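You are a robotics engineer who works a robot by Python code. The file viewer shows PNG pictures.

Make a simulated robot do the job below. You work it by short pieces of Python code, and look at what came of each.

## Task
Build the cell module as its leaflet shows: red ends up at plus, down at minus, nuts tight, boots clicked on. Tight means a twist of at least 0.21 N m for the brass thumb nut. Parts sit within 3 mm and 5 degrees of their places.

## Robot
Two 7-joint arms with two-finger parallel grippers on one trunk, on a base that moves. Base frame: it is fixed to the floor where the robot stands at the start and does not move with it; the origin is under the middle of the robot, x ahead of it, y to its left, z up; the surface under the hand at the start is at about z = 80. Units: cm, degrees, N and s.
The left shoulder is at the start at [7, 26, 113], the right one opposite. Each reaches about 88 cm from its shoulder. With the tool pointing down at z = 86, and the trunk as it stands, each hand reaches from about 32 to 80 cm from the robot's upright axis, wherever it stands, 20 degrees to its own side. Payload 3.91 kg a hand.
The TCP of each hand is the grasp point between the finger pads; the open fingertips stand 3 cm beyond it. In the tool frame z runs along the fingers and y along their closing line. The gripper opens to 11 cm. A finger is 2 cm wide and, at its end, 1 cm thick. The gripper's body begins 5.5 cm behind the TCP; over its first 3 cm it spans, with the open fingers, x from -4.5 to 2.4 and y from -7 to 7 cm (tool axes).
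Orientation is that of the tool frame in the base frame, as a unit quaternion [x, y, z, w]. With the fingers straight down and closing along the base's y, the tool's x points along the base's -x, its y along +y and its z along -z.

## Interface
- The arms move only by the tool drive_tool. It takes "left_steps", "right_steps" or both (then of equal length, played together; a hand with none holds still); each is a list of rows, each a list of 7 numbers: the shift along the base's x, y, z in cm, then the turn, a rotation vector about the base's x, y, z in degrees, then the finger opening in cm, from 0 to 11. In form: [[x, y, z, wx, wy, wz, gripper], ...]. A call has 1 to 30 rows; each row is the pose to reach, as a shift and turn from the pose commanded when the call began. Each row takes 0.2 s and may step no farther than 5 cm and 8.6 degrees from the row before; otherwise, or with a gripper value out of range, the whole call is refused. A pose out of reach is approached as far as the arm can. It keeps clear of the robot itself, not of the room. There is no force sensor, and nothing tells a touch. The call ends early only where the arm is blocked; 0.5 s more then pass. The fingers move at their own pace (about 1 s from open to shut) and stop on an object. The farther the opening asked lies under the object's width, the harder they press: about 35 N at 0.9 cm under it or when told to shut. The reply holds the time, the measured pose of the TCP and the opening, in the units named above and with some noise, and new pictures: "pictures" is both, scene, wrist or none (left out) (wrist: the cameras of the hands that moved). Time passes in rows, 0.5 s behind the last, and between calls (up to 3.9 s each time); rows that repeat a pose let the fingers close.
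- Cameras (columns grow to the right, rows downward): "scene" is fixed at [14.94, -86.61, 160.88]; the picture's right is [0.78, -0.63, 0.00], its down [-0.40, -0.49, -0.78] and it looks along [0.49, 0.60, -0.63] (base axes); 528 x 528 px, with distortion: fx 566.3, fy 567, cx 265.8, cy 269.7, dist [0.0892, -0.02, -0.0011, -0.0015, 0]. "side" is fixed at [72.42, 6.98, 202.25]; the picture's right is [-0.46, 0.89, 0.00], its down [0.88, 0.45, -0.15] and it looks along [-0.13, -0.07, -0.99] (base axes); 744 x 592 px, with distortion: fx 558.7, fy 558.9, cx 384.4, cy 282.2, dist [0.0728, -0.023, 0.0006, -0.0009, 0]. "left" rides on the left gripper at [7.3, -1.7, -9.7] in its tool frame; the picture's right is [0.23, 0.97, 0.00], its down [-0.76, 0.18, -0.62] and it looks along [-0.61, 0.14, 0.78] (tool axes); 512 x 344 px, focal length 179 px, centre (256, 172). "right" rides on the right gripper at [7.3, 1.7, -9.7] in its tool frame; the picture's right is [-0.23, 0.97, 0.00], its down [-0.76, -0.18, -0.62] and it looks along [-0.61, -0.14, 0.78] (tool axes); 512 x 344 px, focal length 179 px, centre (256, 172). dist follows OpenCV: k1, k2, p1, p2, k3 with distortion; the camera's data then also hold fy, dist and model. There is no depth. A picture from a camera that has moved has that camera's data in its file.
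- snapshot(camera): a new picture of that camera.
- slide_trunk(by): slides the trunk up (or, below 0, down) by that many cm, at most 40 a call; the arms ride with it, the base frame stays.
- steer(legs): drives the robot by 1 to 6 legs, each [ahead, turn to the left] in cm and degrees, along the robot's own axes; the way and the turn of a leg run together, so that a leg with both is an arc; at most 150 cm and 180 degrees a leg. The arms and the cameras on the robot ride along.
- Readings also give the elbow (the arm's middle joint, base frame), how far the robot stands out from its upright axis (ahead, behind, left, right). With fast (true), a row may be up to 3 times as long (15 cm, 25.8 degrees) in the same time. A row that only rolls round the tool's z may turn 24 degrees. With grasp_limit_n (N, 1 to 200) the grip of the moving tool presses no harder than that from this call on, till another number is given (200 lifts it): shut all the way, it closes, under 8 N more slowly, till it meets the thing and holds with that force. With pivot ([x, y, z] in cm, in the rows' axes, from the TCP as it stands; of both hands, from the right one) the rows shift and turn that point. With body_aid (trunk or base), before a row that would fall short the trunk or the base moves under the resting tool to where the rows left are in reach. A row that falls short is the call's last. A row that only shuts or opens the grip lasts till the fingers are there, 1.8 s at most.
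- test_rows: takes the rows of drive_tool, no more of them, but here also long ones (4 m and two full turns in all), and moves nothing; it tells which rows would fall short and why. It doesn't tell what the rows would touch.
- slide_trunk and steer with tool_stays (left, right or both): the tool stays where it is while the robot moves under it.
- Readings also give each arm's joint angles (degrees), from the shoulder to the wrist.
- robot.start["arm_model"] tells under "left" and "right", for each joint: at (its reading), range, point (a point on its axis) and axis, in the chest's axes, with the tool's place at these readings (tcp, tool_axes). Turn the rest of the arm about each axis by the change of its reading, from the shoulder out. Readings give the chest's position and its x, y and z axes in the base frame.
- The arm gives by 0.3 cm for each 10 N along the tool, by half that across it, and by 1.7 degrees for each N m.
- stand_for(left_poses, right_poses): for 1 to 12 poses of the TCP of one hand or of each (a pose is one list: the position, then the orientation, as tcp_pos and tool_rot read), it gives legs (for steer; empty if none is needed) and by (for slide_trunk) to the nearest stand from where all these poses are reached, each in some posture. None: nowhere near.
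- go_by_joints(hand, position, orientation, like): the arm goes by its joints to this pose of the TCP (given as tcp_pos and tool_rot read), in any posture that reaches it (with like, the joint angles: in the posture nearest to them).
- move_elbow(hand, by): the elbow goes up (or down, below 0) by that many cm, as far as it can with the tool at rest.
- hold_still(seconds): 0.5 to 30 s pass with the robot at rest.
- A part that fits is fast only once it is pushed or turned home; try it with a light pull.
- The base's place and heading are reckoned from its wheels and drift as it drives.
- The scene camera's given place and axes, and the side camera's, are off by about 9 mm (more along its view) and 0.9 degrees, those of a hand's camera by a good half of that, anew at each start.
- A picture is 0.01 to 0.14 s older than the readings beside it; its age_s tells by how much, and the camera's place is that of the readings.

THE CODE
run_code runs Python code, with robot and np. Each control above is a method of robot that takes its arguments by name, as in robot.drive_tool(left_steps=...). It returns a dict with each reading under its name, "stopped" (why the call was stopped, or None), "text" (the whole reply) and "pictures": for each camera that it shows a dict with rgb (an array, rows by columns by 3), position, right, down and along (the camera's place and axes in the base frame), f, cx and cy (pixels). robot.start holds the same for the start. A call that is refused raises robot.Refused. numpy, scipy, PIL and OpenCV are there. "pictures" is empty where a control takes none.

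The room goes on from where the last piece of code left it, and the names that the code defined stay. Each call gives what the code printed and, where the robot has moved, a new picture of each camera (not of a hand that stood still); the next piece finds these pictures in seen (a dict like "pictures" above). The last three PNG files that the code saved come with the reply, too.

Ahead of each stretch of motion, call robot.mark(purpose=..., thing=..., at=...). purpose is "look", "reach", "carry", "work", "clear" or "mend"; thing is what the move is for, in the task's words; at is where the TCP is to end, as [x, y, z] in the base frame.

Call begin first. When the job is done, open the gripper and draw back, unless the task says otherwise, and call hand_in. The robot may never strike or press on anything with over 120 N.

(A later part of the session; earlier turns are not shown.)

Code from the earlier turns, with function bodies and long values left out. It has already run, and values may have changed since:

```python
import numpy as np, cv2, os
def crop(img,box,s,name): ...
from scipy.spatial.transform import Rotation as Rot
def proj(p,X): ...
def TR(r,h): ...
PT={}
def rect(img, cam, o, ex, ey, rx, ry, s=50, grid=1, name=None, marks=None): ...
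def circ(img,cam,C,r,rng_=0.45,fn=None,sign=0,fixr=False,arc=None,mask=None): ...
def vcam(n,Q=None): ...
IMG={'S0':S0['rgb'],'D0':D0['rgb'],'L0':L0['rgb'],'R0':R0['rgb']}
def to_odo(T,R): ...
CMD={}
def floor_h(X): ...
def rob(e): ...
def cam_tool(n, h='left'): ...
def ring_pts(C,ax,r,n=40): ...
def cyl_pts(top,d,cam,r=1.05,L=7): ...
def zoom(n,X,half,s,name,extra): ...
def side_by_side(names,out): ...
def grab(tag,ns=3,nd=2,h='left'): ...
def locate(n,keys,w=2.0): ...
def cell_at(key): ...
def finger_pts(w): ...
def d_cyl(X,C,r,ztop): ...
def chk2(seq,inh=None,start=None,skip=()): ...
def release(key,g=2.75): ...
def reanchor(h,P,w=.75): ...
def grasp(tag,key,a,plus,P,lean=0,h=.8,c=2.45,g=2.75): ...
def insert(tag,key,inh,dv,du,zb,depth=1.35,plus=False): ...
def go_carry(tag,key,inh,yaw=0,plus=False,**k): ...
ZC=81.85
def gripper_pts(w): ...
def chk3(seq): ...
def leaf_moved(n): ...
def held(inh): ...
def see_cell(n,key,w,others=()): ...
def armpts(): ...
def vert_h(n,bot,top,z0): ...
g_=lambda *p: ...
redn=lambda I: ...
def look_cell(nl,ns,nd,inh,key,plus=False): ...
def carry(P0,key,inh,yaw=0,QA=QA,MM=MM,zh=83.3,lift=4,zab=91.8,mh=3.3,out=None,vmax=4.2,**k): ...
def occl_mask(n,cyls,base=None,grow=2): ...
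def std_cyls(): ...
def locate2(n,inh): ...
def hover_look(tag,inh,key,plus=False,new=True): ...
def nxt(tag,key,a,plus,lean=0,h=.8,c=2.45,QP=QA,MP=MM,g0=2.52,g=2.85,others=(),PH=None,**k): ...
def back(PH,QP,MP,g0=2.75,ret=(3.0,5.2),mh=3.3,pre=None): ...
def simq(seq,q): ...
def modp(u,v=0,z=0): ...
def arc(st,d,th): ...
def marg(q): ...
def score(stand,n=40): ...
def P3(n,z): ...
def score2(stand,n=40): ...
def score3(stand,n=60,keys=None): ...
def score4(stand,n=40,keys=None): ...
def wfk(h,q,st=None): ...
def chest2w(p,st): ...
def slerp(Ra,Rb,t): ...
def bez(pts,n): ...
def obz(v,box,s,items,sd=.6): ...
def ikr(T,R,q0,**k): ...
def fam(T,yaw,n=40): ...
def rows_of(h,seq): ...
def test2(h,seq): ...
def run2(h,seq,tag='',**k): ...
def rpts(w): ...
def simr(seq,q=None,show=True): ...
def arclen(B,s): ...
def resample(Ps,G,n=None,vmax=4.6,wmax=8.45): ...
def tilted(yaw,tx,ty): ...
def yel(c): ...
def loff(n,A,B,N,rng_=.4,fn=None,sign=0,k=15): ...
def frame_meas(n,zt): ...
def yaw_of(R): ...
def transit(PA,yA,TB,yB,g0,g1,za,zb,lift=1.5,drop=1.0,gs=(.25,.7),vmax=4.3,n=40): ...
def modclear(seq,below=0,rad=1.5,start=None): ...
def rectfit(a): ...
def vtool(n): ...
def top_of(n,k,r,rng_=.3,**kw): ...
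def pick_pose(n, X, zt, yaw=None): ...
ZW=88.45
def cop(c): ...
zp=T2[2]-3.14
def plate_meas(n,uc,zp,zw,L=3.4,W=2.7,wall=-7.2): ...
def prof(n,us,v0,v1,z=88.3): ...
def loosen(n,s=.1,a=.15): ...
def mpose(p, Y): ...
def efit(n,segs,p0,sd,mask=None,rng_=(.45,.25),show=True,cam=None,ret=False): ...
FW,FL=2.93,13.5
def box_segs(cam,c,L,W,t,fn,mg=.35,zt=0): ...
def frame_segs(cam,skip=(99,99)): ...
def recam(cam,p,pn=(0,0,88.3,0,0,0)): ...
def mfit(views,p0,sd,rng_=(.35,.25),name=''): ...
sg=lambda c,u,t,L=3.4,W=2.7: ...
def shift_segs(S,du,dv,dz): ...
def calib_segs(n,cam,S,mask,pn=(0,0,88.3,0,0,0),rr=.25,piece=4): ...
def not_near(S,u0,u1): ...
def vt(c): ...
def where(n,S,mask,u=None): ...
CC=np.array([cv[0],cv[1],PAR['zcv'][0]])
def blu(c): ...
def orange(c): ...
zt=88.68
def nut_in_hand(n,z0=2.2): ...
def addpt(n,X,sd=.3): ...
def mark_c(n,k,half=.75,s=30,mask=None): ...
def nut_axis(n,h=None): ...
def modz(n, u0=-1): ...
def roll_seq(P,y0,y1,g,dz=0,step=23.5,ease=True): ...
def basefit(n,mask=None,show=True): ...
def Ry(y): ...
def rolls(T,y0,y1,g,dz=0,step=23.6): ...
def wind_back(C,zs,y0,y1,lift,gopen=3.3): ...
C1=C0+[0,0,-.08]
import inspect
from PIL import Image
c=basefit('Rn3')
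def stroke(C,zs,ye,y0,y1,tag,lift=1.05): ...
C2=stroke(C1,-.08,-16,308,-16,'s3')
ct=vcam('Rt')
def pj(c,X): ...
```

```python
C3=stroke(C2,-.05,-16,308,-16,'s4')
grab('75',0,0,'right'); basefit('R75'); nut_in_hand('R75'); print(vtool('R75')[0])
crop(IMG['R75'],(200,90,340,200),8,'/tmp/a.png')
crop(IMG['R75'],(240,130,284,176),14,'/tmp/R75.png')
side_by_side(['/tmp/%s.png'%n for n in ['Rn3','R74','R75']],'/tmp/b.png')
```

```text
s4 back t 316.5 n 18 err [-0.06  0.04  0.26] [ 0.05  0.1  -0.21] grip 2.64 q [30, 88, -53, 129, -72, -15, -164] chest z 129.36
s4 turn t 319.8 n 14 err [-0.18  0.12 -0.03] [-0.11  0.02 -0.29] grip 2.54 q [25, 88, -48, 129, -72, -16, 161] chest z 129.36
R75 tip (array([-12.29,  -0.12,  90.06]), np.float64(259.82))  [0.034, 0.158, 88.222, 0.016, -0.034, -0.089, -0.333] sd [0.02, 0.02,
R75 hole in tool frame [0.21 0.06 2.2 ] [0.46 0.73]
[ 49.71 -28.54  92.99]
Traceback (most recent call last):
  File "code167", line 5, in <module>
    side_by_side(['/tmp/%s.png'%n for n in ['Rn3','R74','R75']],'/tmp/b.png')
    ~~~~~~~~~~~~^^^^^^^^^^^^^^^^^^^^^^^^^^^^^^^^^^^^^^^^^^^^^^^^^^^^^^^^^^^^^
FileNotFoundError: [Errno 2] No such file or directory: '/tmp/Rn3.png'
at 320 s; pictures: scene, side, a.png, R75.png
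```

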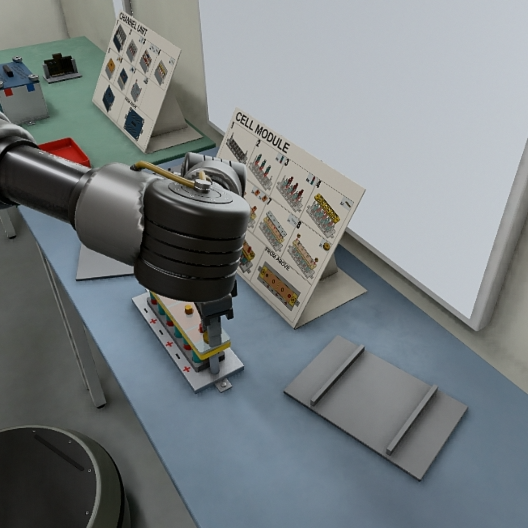

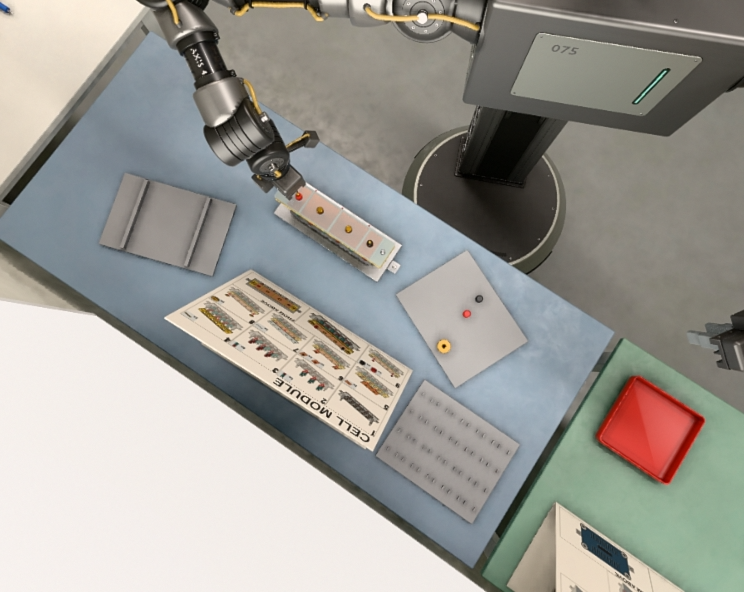

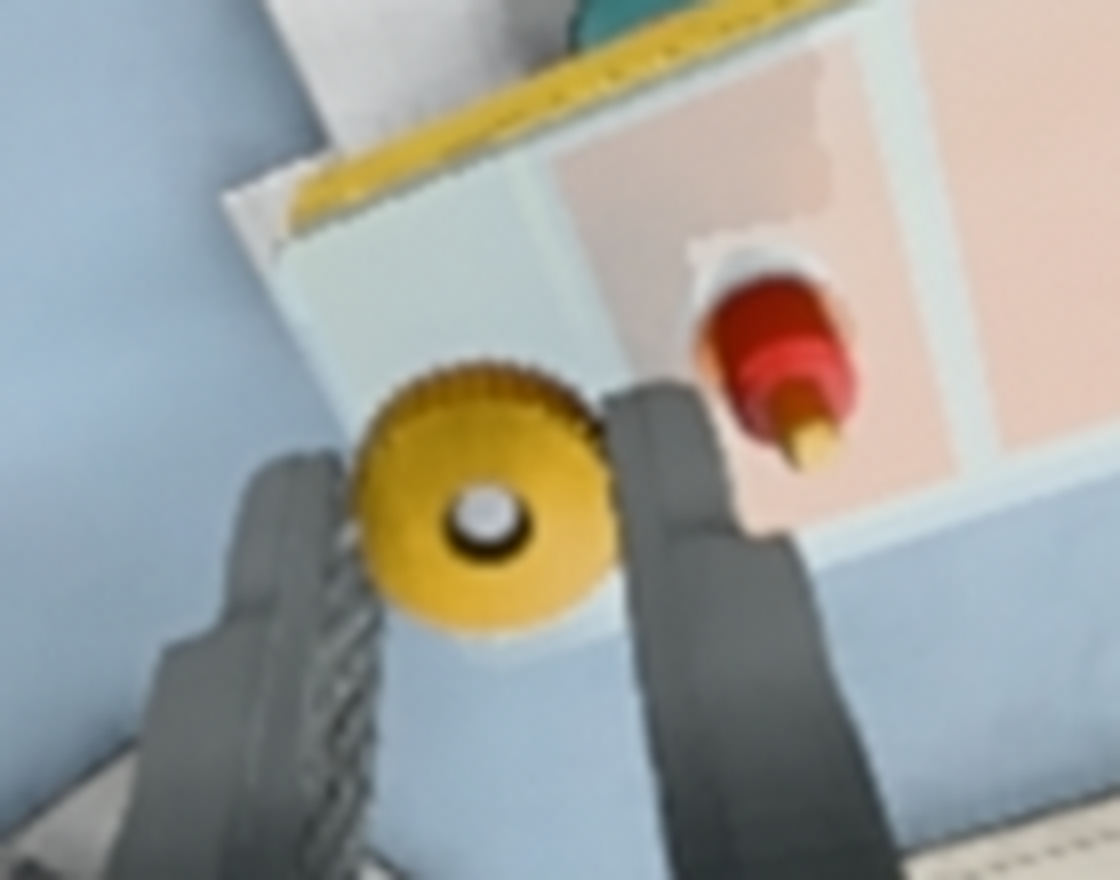

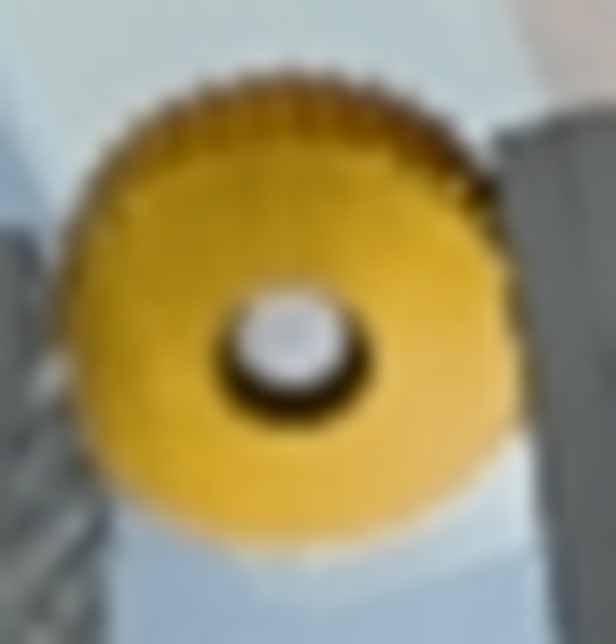

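```python
C4=stroke(C3,-.22,-16,308,29,'s5')
grab('76',0,0,'right'); basefit('R76'); nut_in_hand('R76'); print(vtool('R76')[0])
crop(IMG['R76'],(200,90,340,200),8,'/tmp/a.png')
crop(IMG['R76'],(240,130,284,176),14,'/tmp/b.png')
```

```text
s5 back t 324.7 n 18 err [-0.1   0.14  0.18] [-0.26 -0.    0.09] grip 2.64 q [21, 88, -45, 129, -72, -16, -164] chest z 129.36
s5 turn t 327.7 n 12 err [-0.11  0.03 -0.04] [-0.11 -0.03 -0.14] grip 2.53 q [18, 88, -42, 128, -73, -16, 116] chest z 129.36
R76 tip (array([-12.5 ,  -0.35,  90.05]), np.float64(-54.89))  [0.208, 0.242, 88.053, 0.059, 0.687, -0.197, -0.334] sd [0.07, 0.04, 
R76 hole in tool frame [0.   0.03 2.2 ] [0.47 0.88]
[ 49.54 -28.58  92.66]
at 328 s; pictures: scene, right, side, a.png, b.png
```

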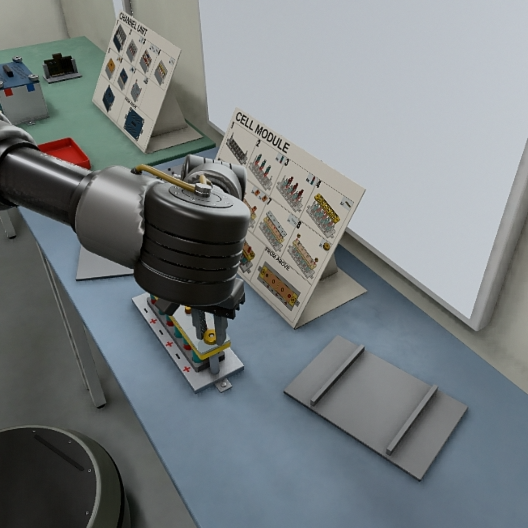

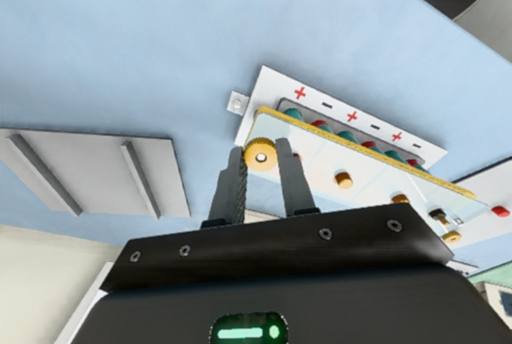

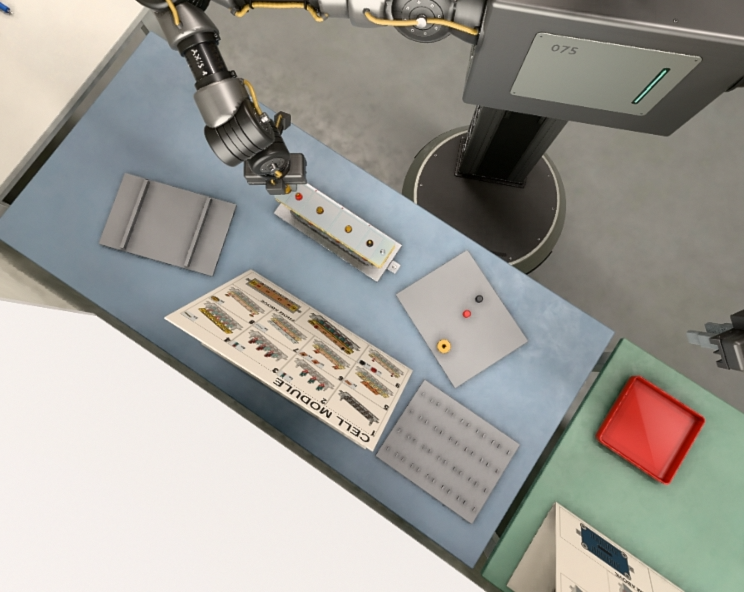

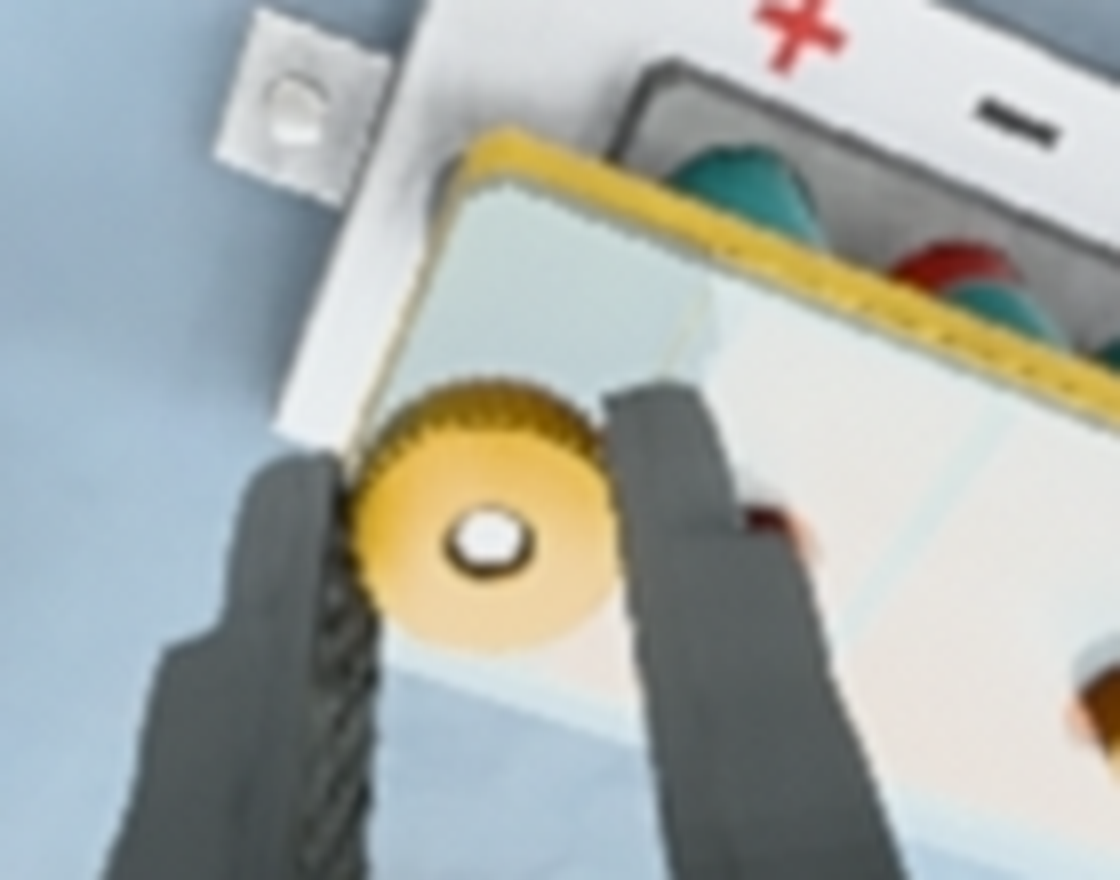

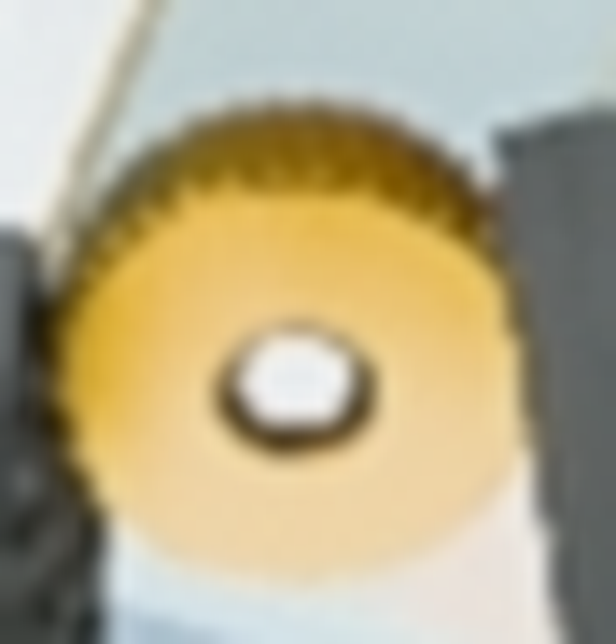

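```python
def lag(r,h='right'):
    Tc,Rc=CMD[h]; Tm,Rm=TR(r,h); return float(np.degrees(Rot.from_matrix(Rm@Rc.T).as_rotvec())[2])
def stroke_parts(C,zs,ye,ys,tag,lift=1.35,thr=.35):
    seq=[(C,Ry(ye),3.25)]+wind_back(C,zs,ye,ys[0],lift)
    t=test2('right',seq); assert t.startswith('every'),t
    run2('right',seq,tag+' back')
    Cn=C+[0,0,zs]
    for a,b in zip(ys[:-1],ys[1:]):
        seq=rolls(Cn,a,b,0); t=test2('right',seq); assert t.startswith('every'),t
        r=run2('right',seq,tag+' to %d'%b)
        if lag(r)>thr: break
    return Cn,b,r
C5,yend,r=stroke_parts(C4,-.06,29,[308,214,123,29],'s6')
grab('77',3,2,'right'); nut_in_hand('R77'); print(vtool('R77')[0],yend)
crop(IMG['R77'],(200,90,340,200),8,'/tmp/a.png')
crop(IMG['R77'],(240,130,284,176),14,'/tmp/b.png')
```

```text
s6 back t 332.5 n 17 err [-0.24  0.06  0.11] [ 0.1  -0.05  0.04] grip 2.65 q [17, 88, -40, 128, -72, -16, -164] chest z 129.36
s6 to 214 t 333.8 n 4 err [-0.23  0.04  0.08] [ 0.25 -0.04 -0.14] grip 2.51 q [16, 88, -40, 128, -72, -16, -70] chest z 129.36
s6 to 123 t 335.0 n 4 err [-0.15  0.07  0.15] [ 0.05 -0.16 -0.08] grip 2.51 q [15, 88, -39, 128, -72, -16, 21] chest z 129.36
s6 to 29 t 336.5 n 4 err [-0.1   0.09  0.14] [ 0.03 -0.11 -0.5 ] grip 2.64 q [15, 88, -38, 128, -72, -16, 115] chest z 129.36
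R77 hole in tool frame [0.14 0.04 2.2 ] [0.47 1.  ]
[ 49.65 -28.35  92.7 ] 29
at 337 s; pictures: scene, side, a.png, b.png
```

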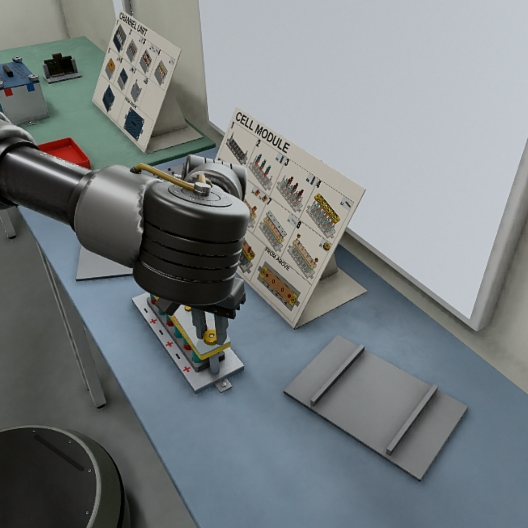

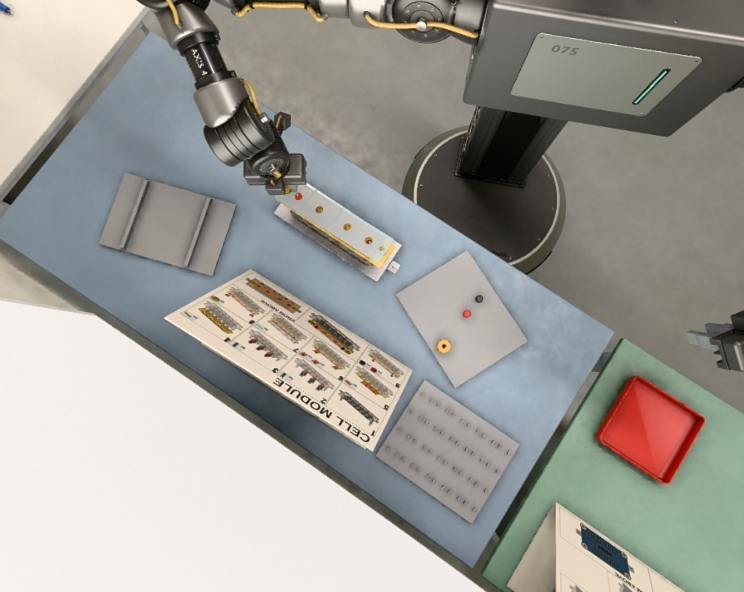

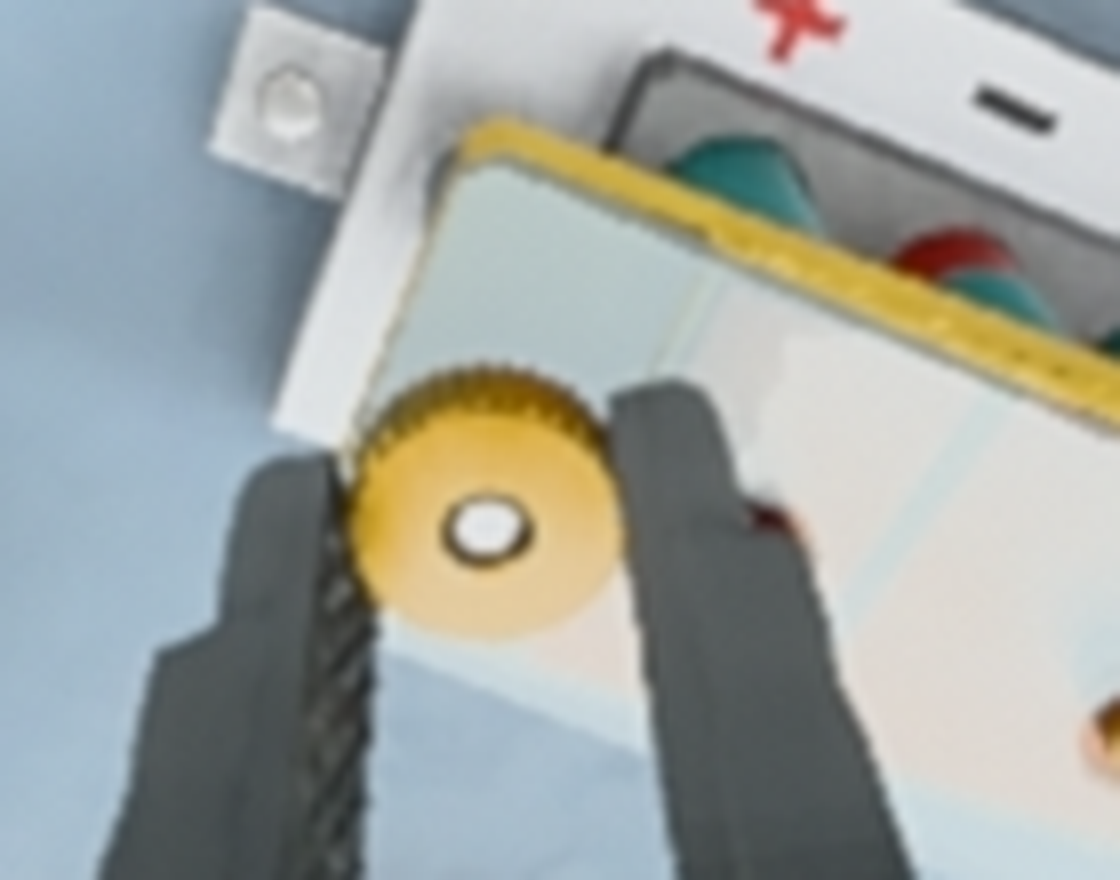

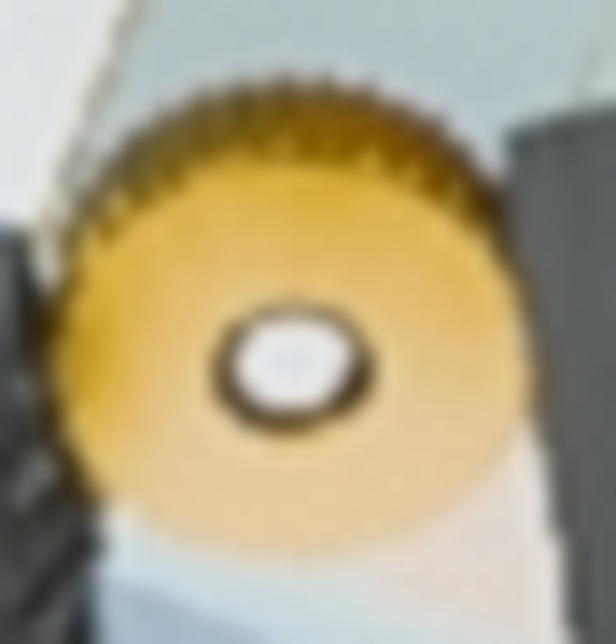

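```python
crop(IMG['Dn3'],(265,170,410,290),6,'/tmp/1.png'); crop(IMG['D77'],(265,170,410,290),6,'/tmp/2.png'); side_by_side(['/tmp/1.png','/tmp/2.png'],'/tmp/a.png')
crop(IMG['R76'],(230,70,490,260),3.6,'/tmp/1.png'); crop(IMG['R77'],(230,70,490,260),3.6,'/tmp/2.png'); side_by_side(['/tmp/1.png','/tmp/2.png'],'/tmp/b.png')
crop(IMG['Sn3'],(120,280,260,400),6,'/tmp/1.png'); crop(IMG['S77'],(120,280,260,400),6,'/tmp/2.png'); side_by_side(['/tmp/1.png','/tmp/2.png'],'/tmp/c.png')
```

```text
at 337 s; pictures: a.png, b.png, c.png
```

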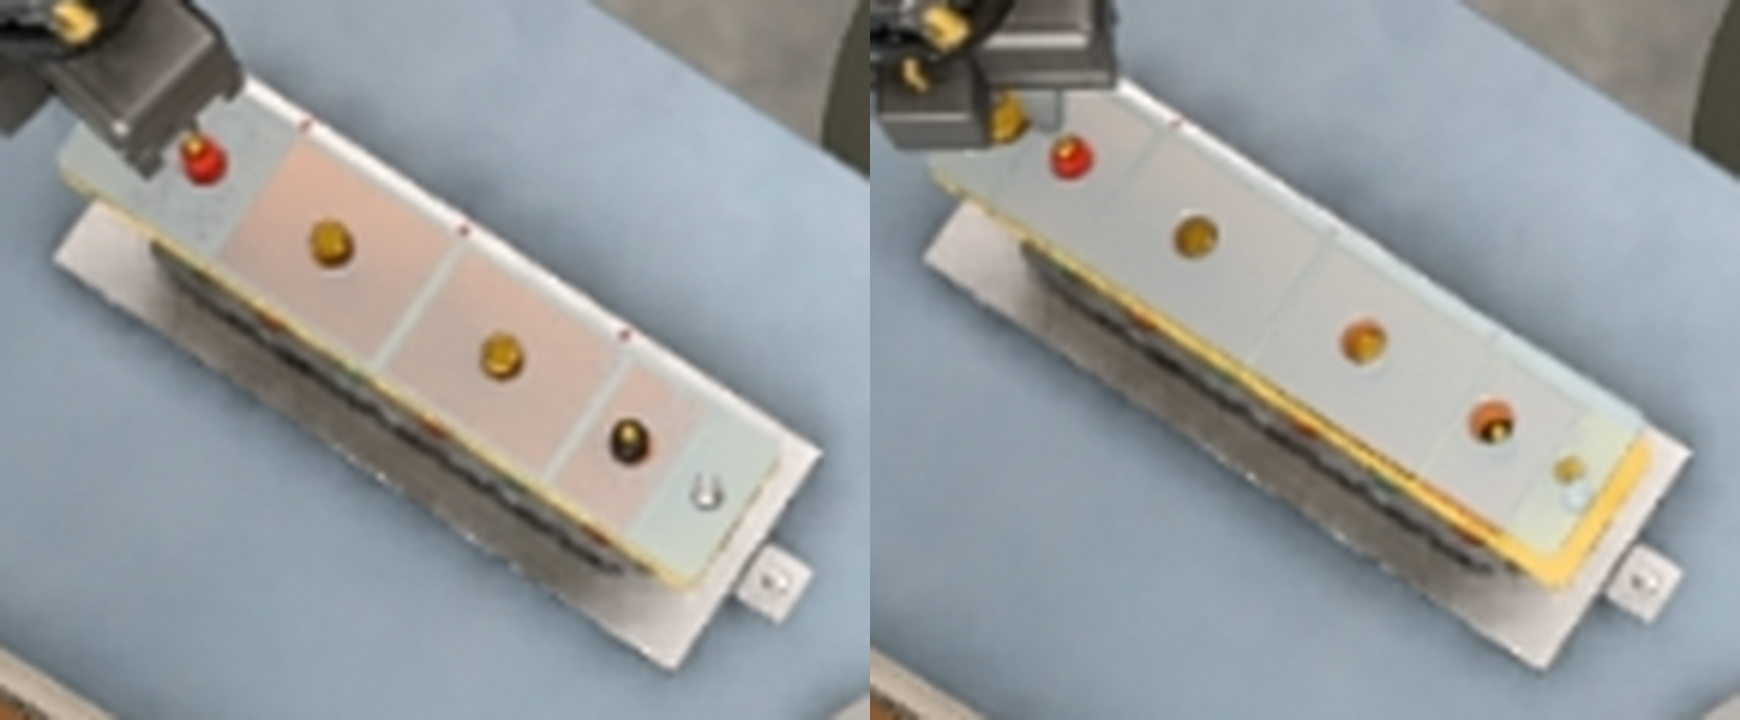

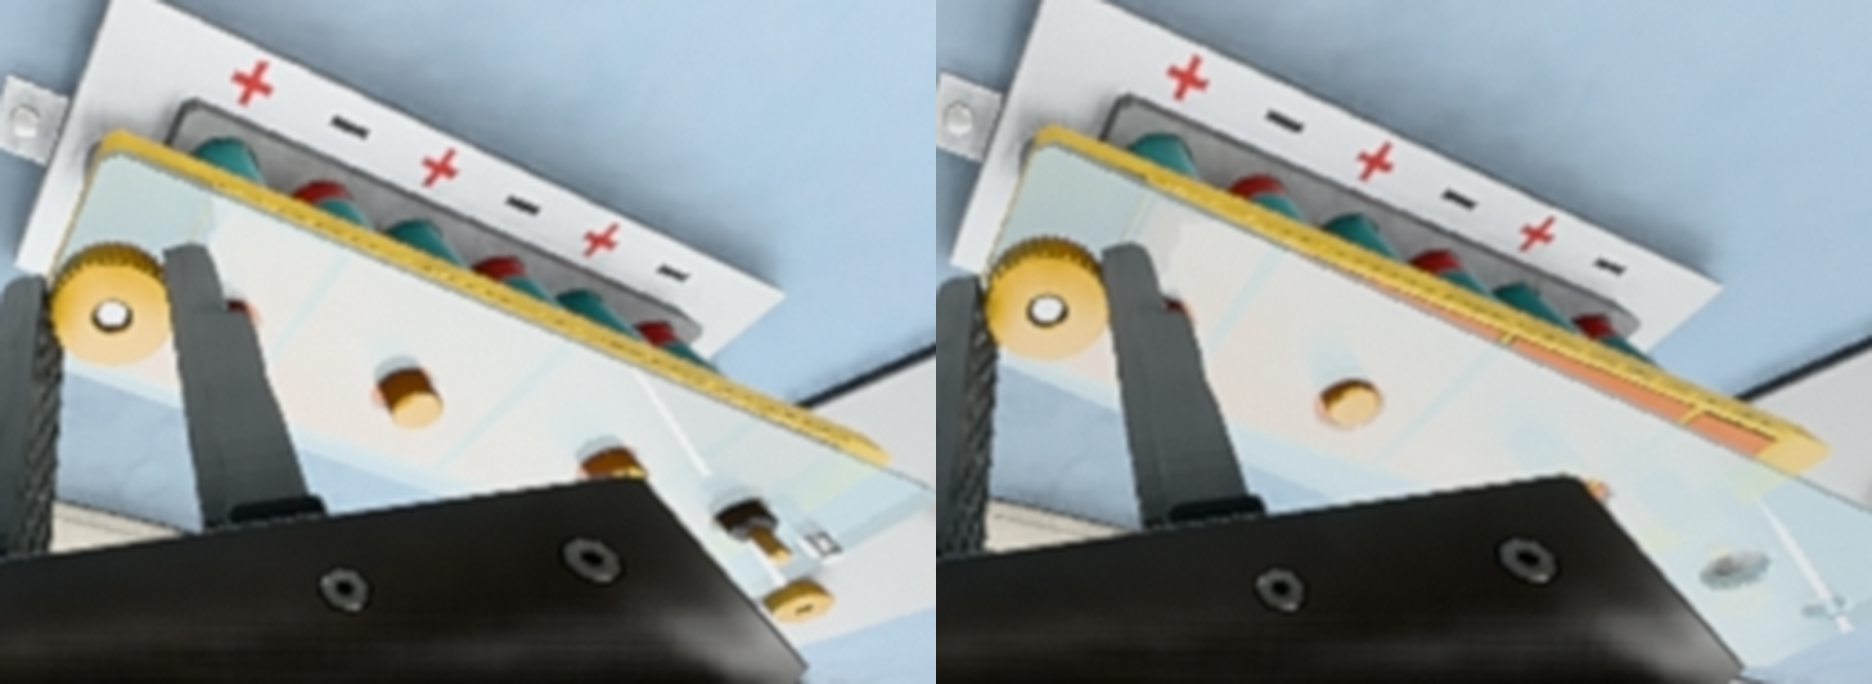

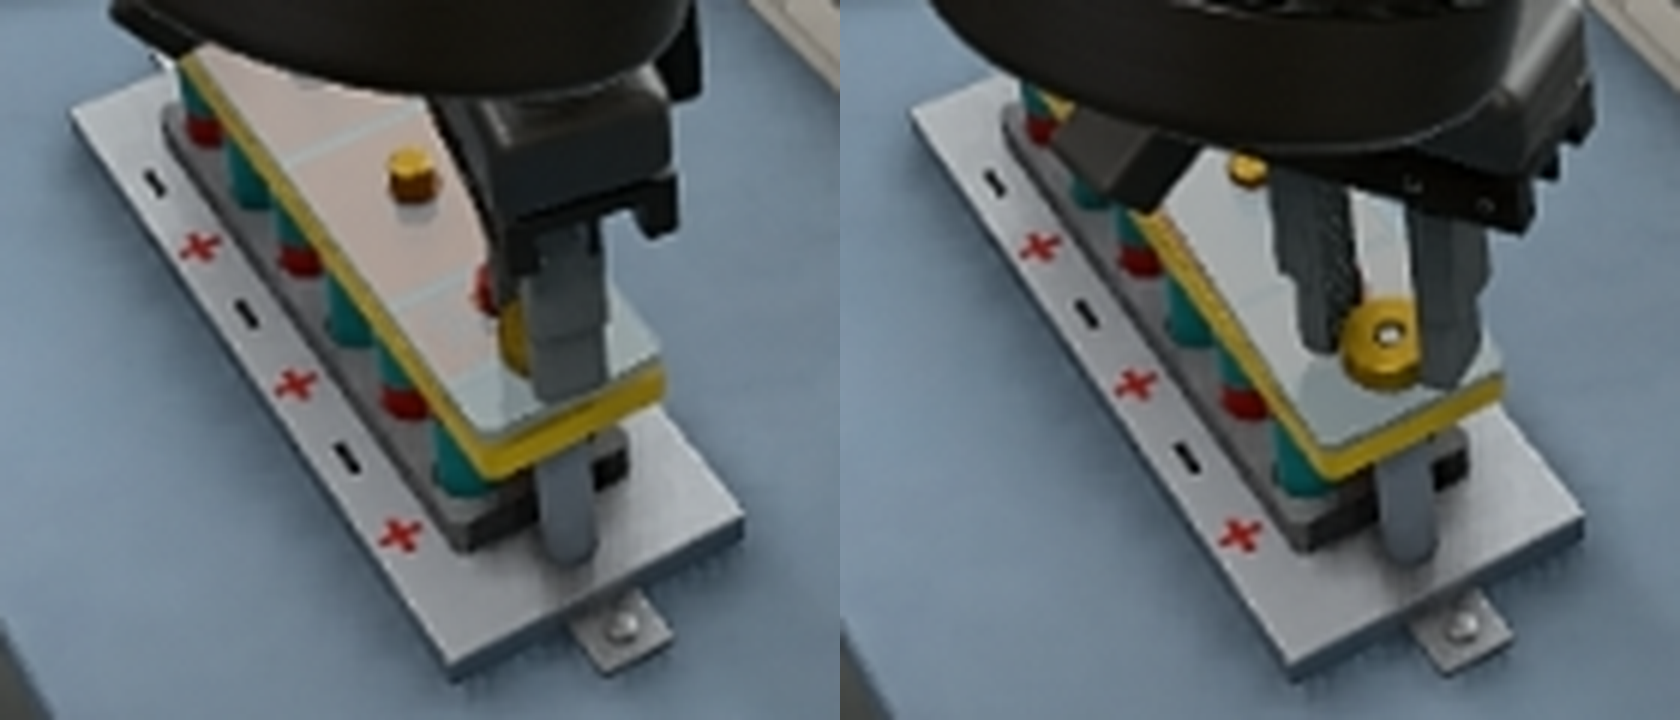

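```python
crop(IMG['D77'],(335,210,405,280),12,'/tmp/1.png'); crop(IMG['Dn3'],(335,210,405,280),12,'/tmp/2.png'); side_by_side(['/tmp/2.png','/tmp/1.png'],'/tmp/a.png')
crop(IMG['R77'],(380,170,512,270),7,'/tmp/1.png'); crop(IMG['R76'],(380,170,512,270),7,'/tmp/2.png'); side_by_side(['/tmp/2.png','/tmp/1.png'],'/tmp/b.png')
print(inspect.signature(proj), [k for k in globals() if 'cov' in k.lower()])
cD=vcam('D77'); cR=vcam('R77'); cR6=vcam('R76')
for u,z in [(-3.6,88.75),(3.6,88.75),(9.06,88.75),(12.2,88.75),(12.2,90.15),(9.06,90.95)]:
    X=modp(u,0,z); print(u,z,np.round(proj(cD,X),1),np.round(proj(cR6,X),1),np.round(proj(cR,X),1))
```

```text
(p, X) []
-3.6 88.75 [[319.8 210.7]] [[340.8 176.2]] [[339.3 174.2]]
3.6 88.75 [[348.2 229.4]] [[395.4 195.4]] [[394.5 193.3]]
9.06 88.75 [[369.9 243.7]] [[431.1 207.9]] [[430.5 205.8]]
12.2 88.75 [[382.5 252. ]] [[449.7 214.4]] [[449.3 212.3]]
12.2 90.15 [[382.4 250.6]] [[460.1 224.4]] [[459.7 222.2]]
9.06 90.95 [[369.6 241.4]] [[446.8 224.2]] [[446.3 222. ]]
at 337 s; pictures: a.png, b.png
```

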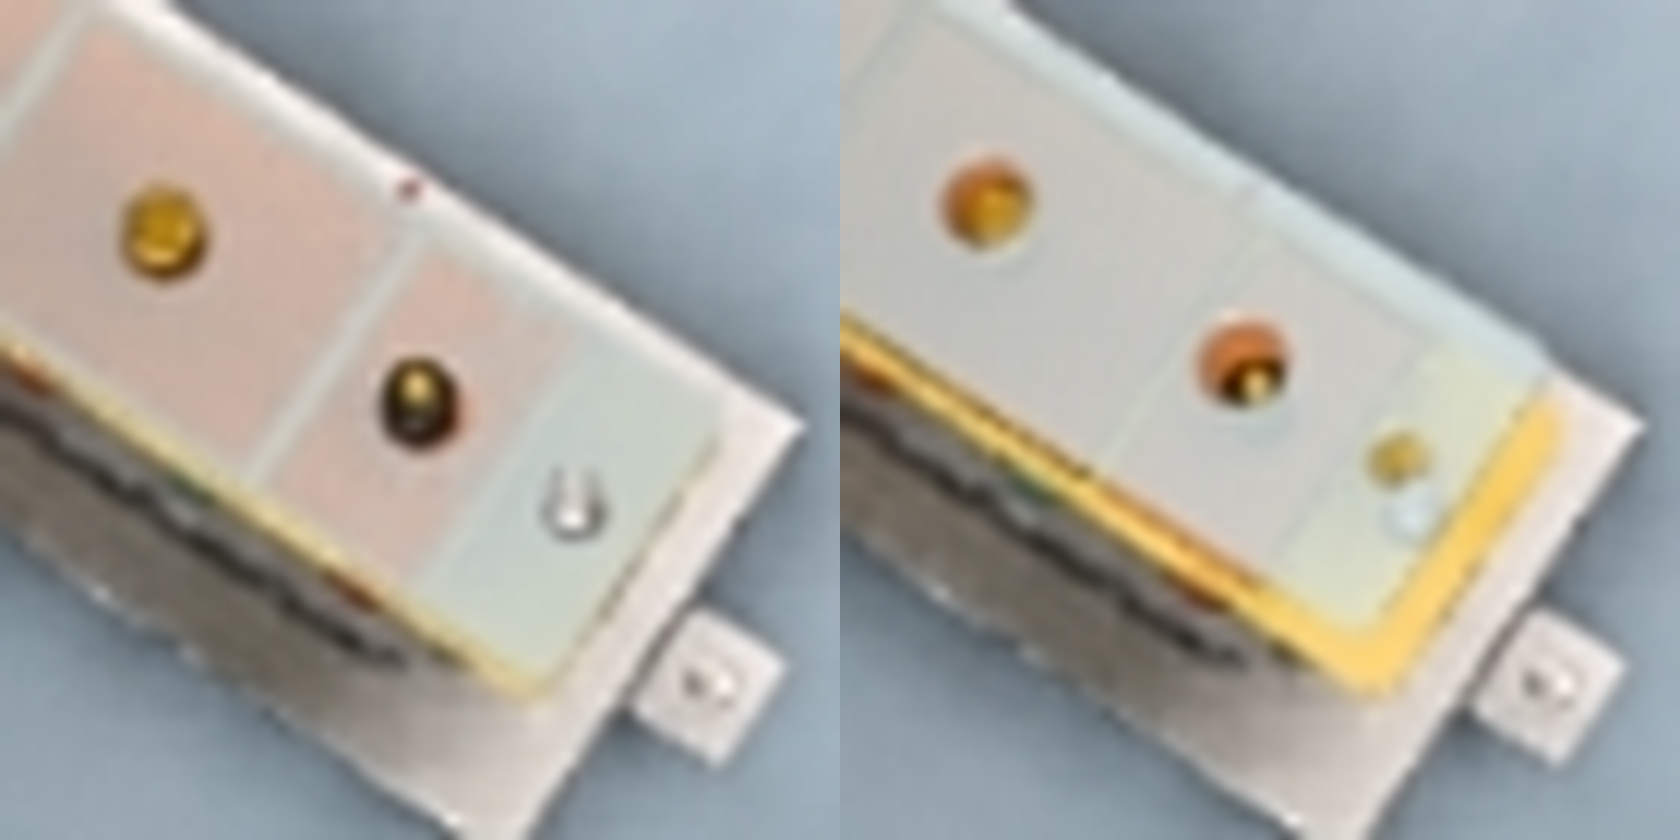

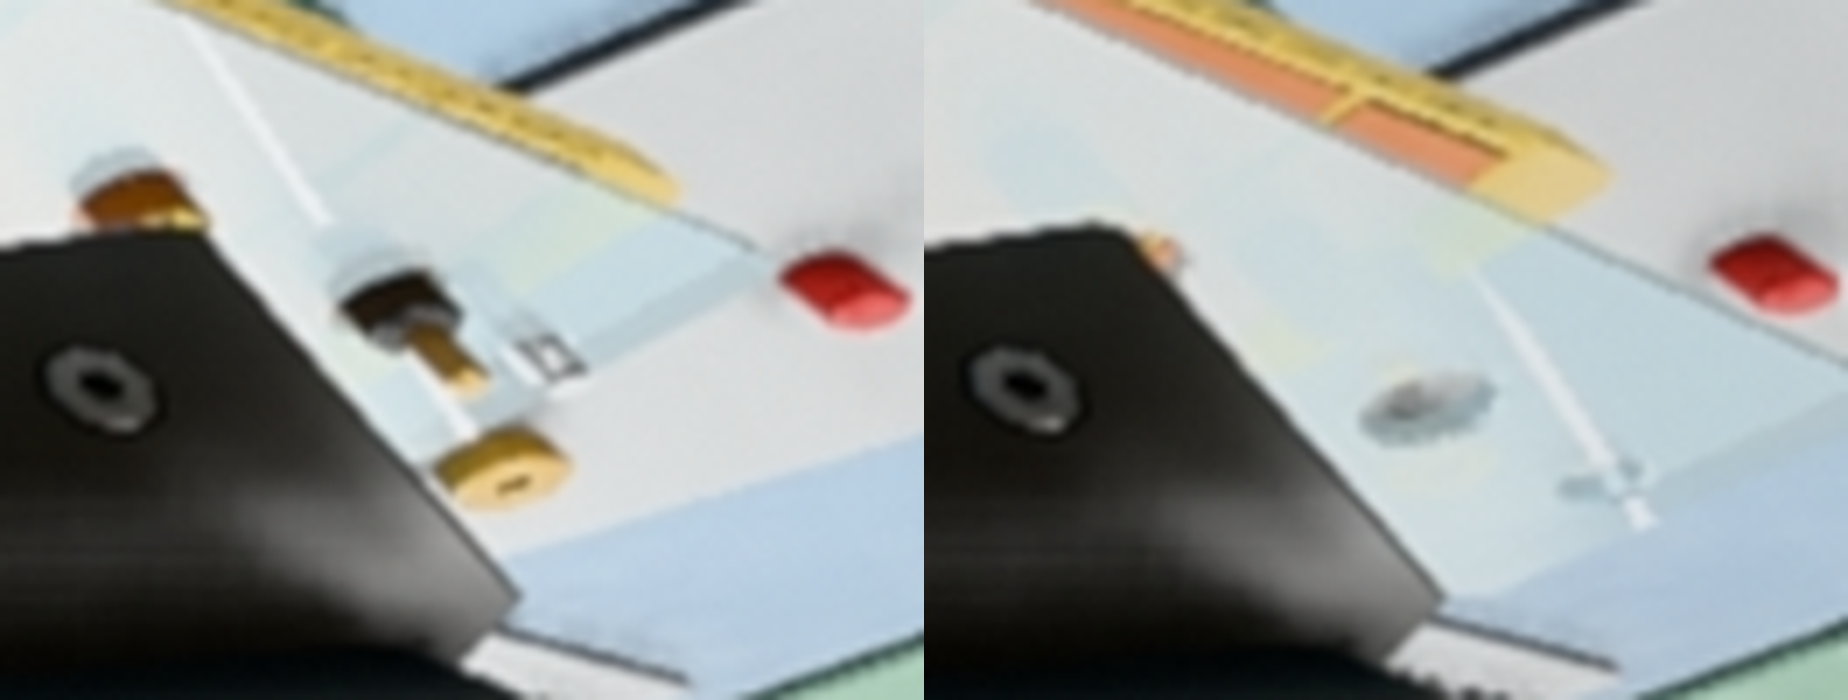

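```python
from scipy.optimize import least_squares
def tri(obs,x0):
    f=lambda x: np.concatenate([(proj(c,modp(*x))[0]-np.array(p))*w for c,p,w in obs])
    s=least_squares(f,x0); return np.round(s.x,2),np.round(s.fun,2)
# side-camera offset from the flat cover (Dn3): black hole, post hole, knob hole
cD0=vcam('Dn3')
for u,p in [(3.6,(335+163/12-.5,210+234/12-.5)),(9.06,(335+421/12-.5,210+404/12-.5)),(12.2,(335+573/12-.5,210+512/12-.5))]:
    print(u,np.round(np.array(p)-proj(cD0,modp(u,0,88.75))[0],2))
off=np.array([-.2,-.3])
print('black',tri([(cD,np.array([368.08,239.75])-off,1),(cR,[451.5,227.6],1)],[9,0,91]))
print('post',tri([(cD,np.array([381.0,247.9])-off,1),(cR,[476.1,239.1],1)],[12,0,92]))
# R76 check on the stud top
print(proj(cR6,modp(9.06,0,90.95)), 380+468/7-.5,170+378/7-.5)
```

```text
3.6 [-0.15 -0.41]
9.06 [-0.36 -0.54]
12.2 [-0.24  0.2 ]
black (array([ 8.81, -0.04, 91.73]), array([ 0.34, -0.26, -0.14,  0.11]))
post (array([11.98,  0.03, 92.26]), array([ 0.19, -0.16, -0.08,  0.07]))
[[446.85 224.18]] 446.3571428571429 223.5
at 337 s; pictures: none, as the robot has not moved
```

```python
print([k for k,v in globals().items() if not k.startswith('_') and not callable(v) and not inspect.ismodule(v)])
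print(list(IMG.keys()))
```

```text
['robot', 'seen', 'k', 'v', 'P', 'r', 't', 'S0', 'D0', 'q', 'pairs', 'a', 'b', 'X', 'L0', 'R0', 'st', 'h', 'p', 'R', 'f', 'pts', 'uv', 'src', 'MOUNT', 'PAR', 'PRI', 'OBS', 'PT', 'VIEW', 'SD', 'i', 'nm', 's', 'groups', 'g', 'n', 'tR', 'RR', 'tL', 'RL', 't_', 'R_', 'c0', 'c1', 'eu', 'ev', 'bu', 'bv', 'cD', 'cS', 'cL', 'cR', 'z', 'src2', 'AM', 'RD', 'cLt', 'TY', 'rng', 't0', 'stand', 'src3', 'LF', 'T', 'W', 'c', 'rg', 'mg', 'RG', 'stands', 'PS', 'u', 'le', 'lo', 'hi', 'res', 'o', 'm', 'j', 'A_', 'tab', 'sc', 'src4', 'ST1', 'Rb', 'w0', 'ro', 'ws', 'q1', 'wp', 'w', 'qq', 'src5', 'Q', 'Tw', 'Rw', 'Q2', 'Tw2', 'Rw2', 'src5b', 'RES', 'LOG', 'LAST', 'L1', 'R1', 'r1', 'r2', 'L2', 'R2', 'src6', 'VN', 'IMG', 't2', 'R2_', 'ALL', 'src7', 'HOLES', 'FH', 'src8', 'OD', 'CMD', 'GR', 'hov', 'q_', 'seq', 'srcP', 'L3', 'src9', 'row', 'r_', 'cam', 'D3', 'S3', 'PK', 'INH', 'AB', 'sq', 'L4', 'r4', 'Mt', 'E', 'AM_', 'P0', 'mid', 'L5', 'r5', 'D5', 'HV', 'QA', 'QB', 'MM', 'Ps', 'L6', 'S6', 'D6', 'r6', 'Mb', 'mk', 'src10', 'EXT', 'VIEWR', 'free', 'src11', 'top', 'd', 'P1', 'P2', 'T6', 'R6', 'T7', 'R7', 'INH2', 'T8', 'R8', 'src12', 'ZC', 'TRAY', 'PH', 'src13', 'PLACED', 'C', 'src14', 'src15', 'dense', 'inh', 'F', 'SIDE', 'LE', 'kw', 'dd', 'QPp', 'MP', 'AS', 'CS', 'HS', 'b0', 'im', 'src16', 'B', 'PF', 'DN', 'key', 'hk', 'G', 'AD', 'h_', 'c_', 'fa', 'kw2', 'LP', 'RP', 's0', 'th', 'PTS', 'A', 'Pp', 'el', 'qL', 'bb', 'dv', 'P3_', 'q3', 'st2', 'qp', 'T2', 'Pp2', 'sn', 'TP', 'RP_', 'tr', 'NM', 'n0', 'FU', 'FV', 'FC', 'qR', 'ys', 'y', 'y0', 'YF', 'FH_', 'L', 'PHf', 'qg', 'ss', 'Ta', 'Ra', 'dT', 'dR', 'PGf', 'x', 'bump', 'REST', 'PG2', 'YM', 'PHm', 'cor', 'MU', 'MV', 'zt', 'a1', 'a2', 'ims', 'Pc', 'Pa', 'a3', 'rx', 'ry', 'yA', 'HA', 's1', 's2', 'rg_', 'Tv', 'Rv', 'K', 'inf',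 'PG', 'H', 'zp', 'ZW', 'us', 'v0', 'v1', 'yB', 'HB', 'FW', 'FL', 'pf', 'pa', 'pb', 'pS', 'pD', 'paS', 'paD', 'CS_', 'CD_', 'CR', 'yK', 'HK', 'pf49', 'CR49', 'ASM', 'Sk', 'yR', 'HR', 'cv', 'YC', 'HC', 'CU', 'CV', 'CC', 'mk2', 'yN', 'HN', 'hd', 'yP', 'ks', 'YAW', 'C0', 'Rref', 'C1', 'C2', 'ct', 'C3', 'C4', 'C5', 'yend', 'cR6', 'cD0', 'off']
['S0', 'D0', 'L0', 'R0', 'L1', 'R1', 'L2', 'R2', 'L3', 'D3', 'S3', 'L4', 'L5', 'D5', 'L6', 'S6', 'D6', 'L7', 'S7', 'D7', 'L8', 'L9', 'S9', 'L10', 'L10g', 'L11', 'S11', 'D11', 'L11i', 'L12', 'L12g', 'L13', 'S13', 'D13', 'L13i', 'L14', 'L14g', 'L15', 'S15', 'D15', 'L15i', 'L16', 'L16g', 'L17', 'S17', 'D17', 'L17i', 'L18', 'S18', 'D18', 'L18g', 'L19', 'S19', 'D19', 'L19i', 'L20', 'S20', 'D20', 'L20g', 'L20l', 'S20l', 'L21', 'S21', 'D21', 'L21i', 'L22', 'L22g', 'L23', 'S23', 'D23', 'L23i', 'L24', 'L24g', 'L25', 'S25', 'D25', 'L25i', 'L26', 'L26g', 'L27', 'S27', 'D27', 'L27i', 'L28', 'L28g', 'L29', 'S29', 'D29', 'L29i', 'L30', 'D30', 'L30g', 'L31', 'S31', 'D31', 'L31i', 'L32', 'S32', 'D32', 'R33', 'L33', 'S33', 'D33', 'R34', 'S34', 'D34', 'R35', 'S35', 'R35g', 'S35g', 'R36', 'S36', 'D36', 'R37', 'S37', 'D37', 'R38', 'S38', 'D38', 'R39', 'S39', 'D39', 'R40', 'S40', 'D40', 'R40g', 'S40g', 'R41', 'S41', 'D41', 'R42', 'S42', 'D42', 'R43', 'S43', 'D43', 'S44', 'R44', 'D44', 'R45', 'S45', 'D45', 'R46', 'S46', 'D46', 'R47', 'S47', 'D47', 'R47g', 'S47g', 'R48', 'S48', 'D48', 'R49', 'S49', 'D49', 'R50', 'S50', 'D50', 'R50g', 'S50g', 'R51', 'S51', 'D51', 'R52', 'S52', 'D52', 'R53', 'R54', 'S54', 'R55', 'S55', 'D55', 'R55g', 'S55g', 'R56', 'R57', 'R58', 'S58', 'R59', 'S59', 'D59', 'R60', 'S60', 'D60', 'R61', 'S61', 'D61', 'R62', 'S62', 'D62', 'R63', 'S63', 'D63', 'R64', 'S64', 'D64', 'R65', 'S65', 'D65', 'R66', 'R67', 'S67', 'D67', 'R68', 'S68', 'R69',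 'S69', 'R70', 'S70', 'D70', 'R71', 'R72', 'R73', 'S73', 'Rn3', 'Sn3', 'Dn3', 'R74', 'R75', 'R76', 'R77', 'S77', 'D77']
at 337 s; pictures: none, as the robot has not moved
```

```python
print('ZW',ZW,'FW',FW,'FL',FL,'zp',zp,'zt',zt,'ZC',ZC, 'CC',CC)
print([k for k in PT.keys()] if hasattr(PT,'keys') else PT)
ims=[]
for n in ['S39','S59','S64']:
    crop(IMG[n],(130,270,250,400),5,'/tmp/%s.png'%n)
side_by_side(['/tmp/%s.png'%n for n in ['S39','S59','S64']],'/tmp/a.png')
Image.fromarray(IMG['R60']).resize((1536,1032),Image.LANCZOS).save('/tmp/b.png')
Image.fromarray(IMG['R62']).resize((1536,1032),Image.LANCZOS).save('/tmp/c.png')
```

```text
ZW 88.45 FW 2.93 FL 13.5 zp 88.52567285439328 zt 88.68 ZC 81.85 CC [ 63.19 -50.88  82.52]
['h0n', 'h0f', 'plus0', 'h1n', 'h1f', 'min1', 'h2n', 'h2f', 'plus2', 'h3n', 'h3f', 'min3', 'h4n', 'h4f', 'plus4', 'h5n', 'h5f', 'min5', 'bc0', 'bc1', 'bc2', 'bc3', 'post0top', 'post0sh', 'post1top', 'post1sh', 'tr0', 'tr1', 'tr2', 'tr3', 'nutA', 'nutB', 'knobA', 'knobB', 'bootR', 'bootK', 'termK', 'termR', 'pA0', 'pA1', 'pA2', 'pA3', 'pB0', 'pB1', 'pB2', 'pB3', 'pK0', 'pK1', 'pK2', 'pK3', 'pR0', 'pR1', 'pR2', 'pR3', 'ct0', 'ct1', 'fh0', 'fh1', 'cv0', 'cv1', 'cv2', 'cv3', 'cv4', 'cv5', 'rk0', 'rk1', 'tpp', 'tmp', 'tpm', 'tmm', 'R0tmp', 'R0tmm', 'L0tmm', 'f0n', 'f0f', 'f1n', 'f1f', 'f2n', 'f2f', 'f3n', 'f3f', 'f4n', 'f4f', 'f5n', 'f5f', 'A0', 'A1', 'A2', 'A3', 'A4', 'A5', 'B0', 'B1', 'B2', 'B3', 'B4', 'B5', 'ct2', 'ct3', 'tpp3', 'tmp3', 'tpm3', 'P0', 'P1', 'kA', 'kB', 'sR', 'sK']
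at 337 s; pictures: a.png, b.png, c.png
```

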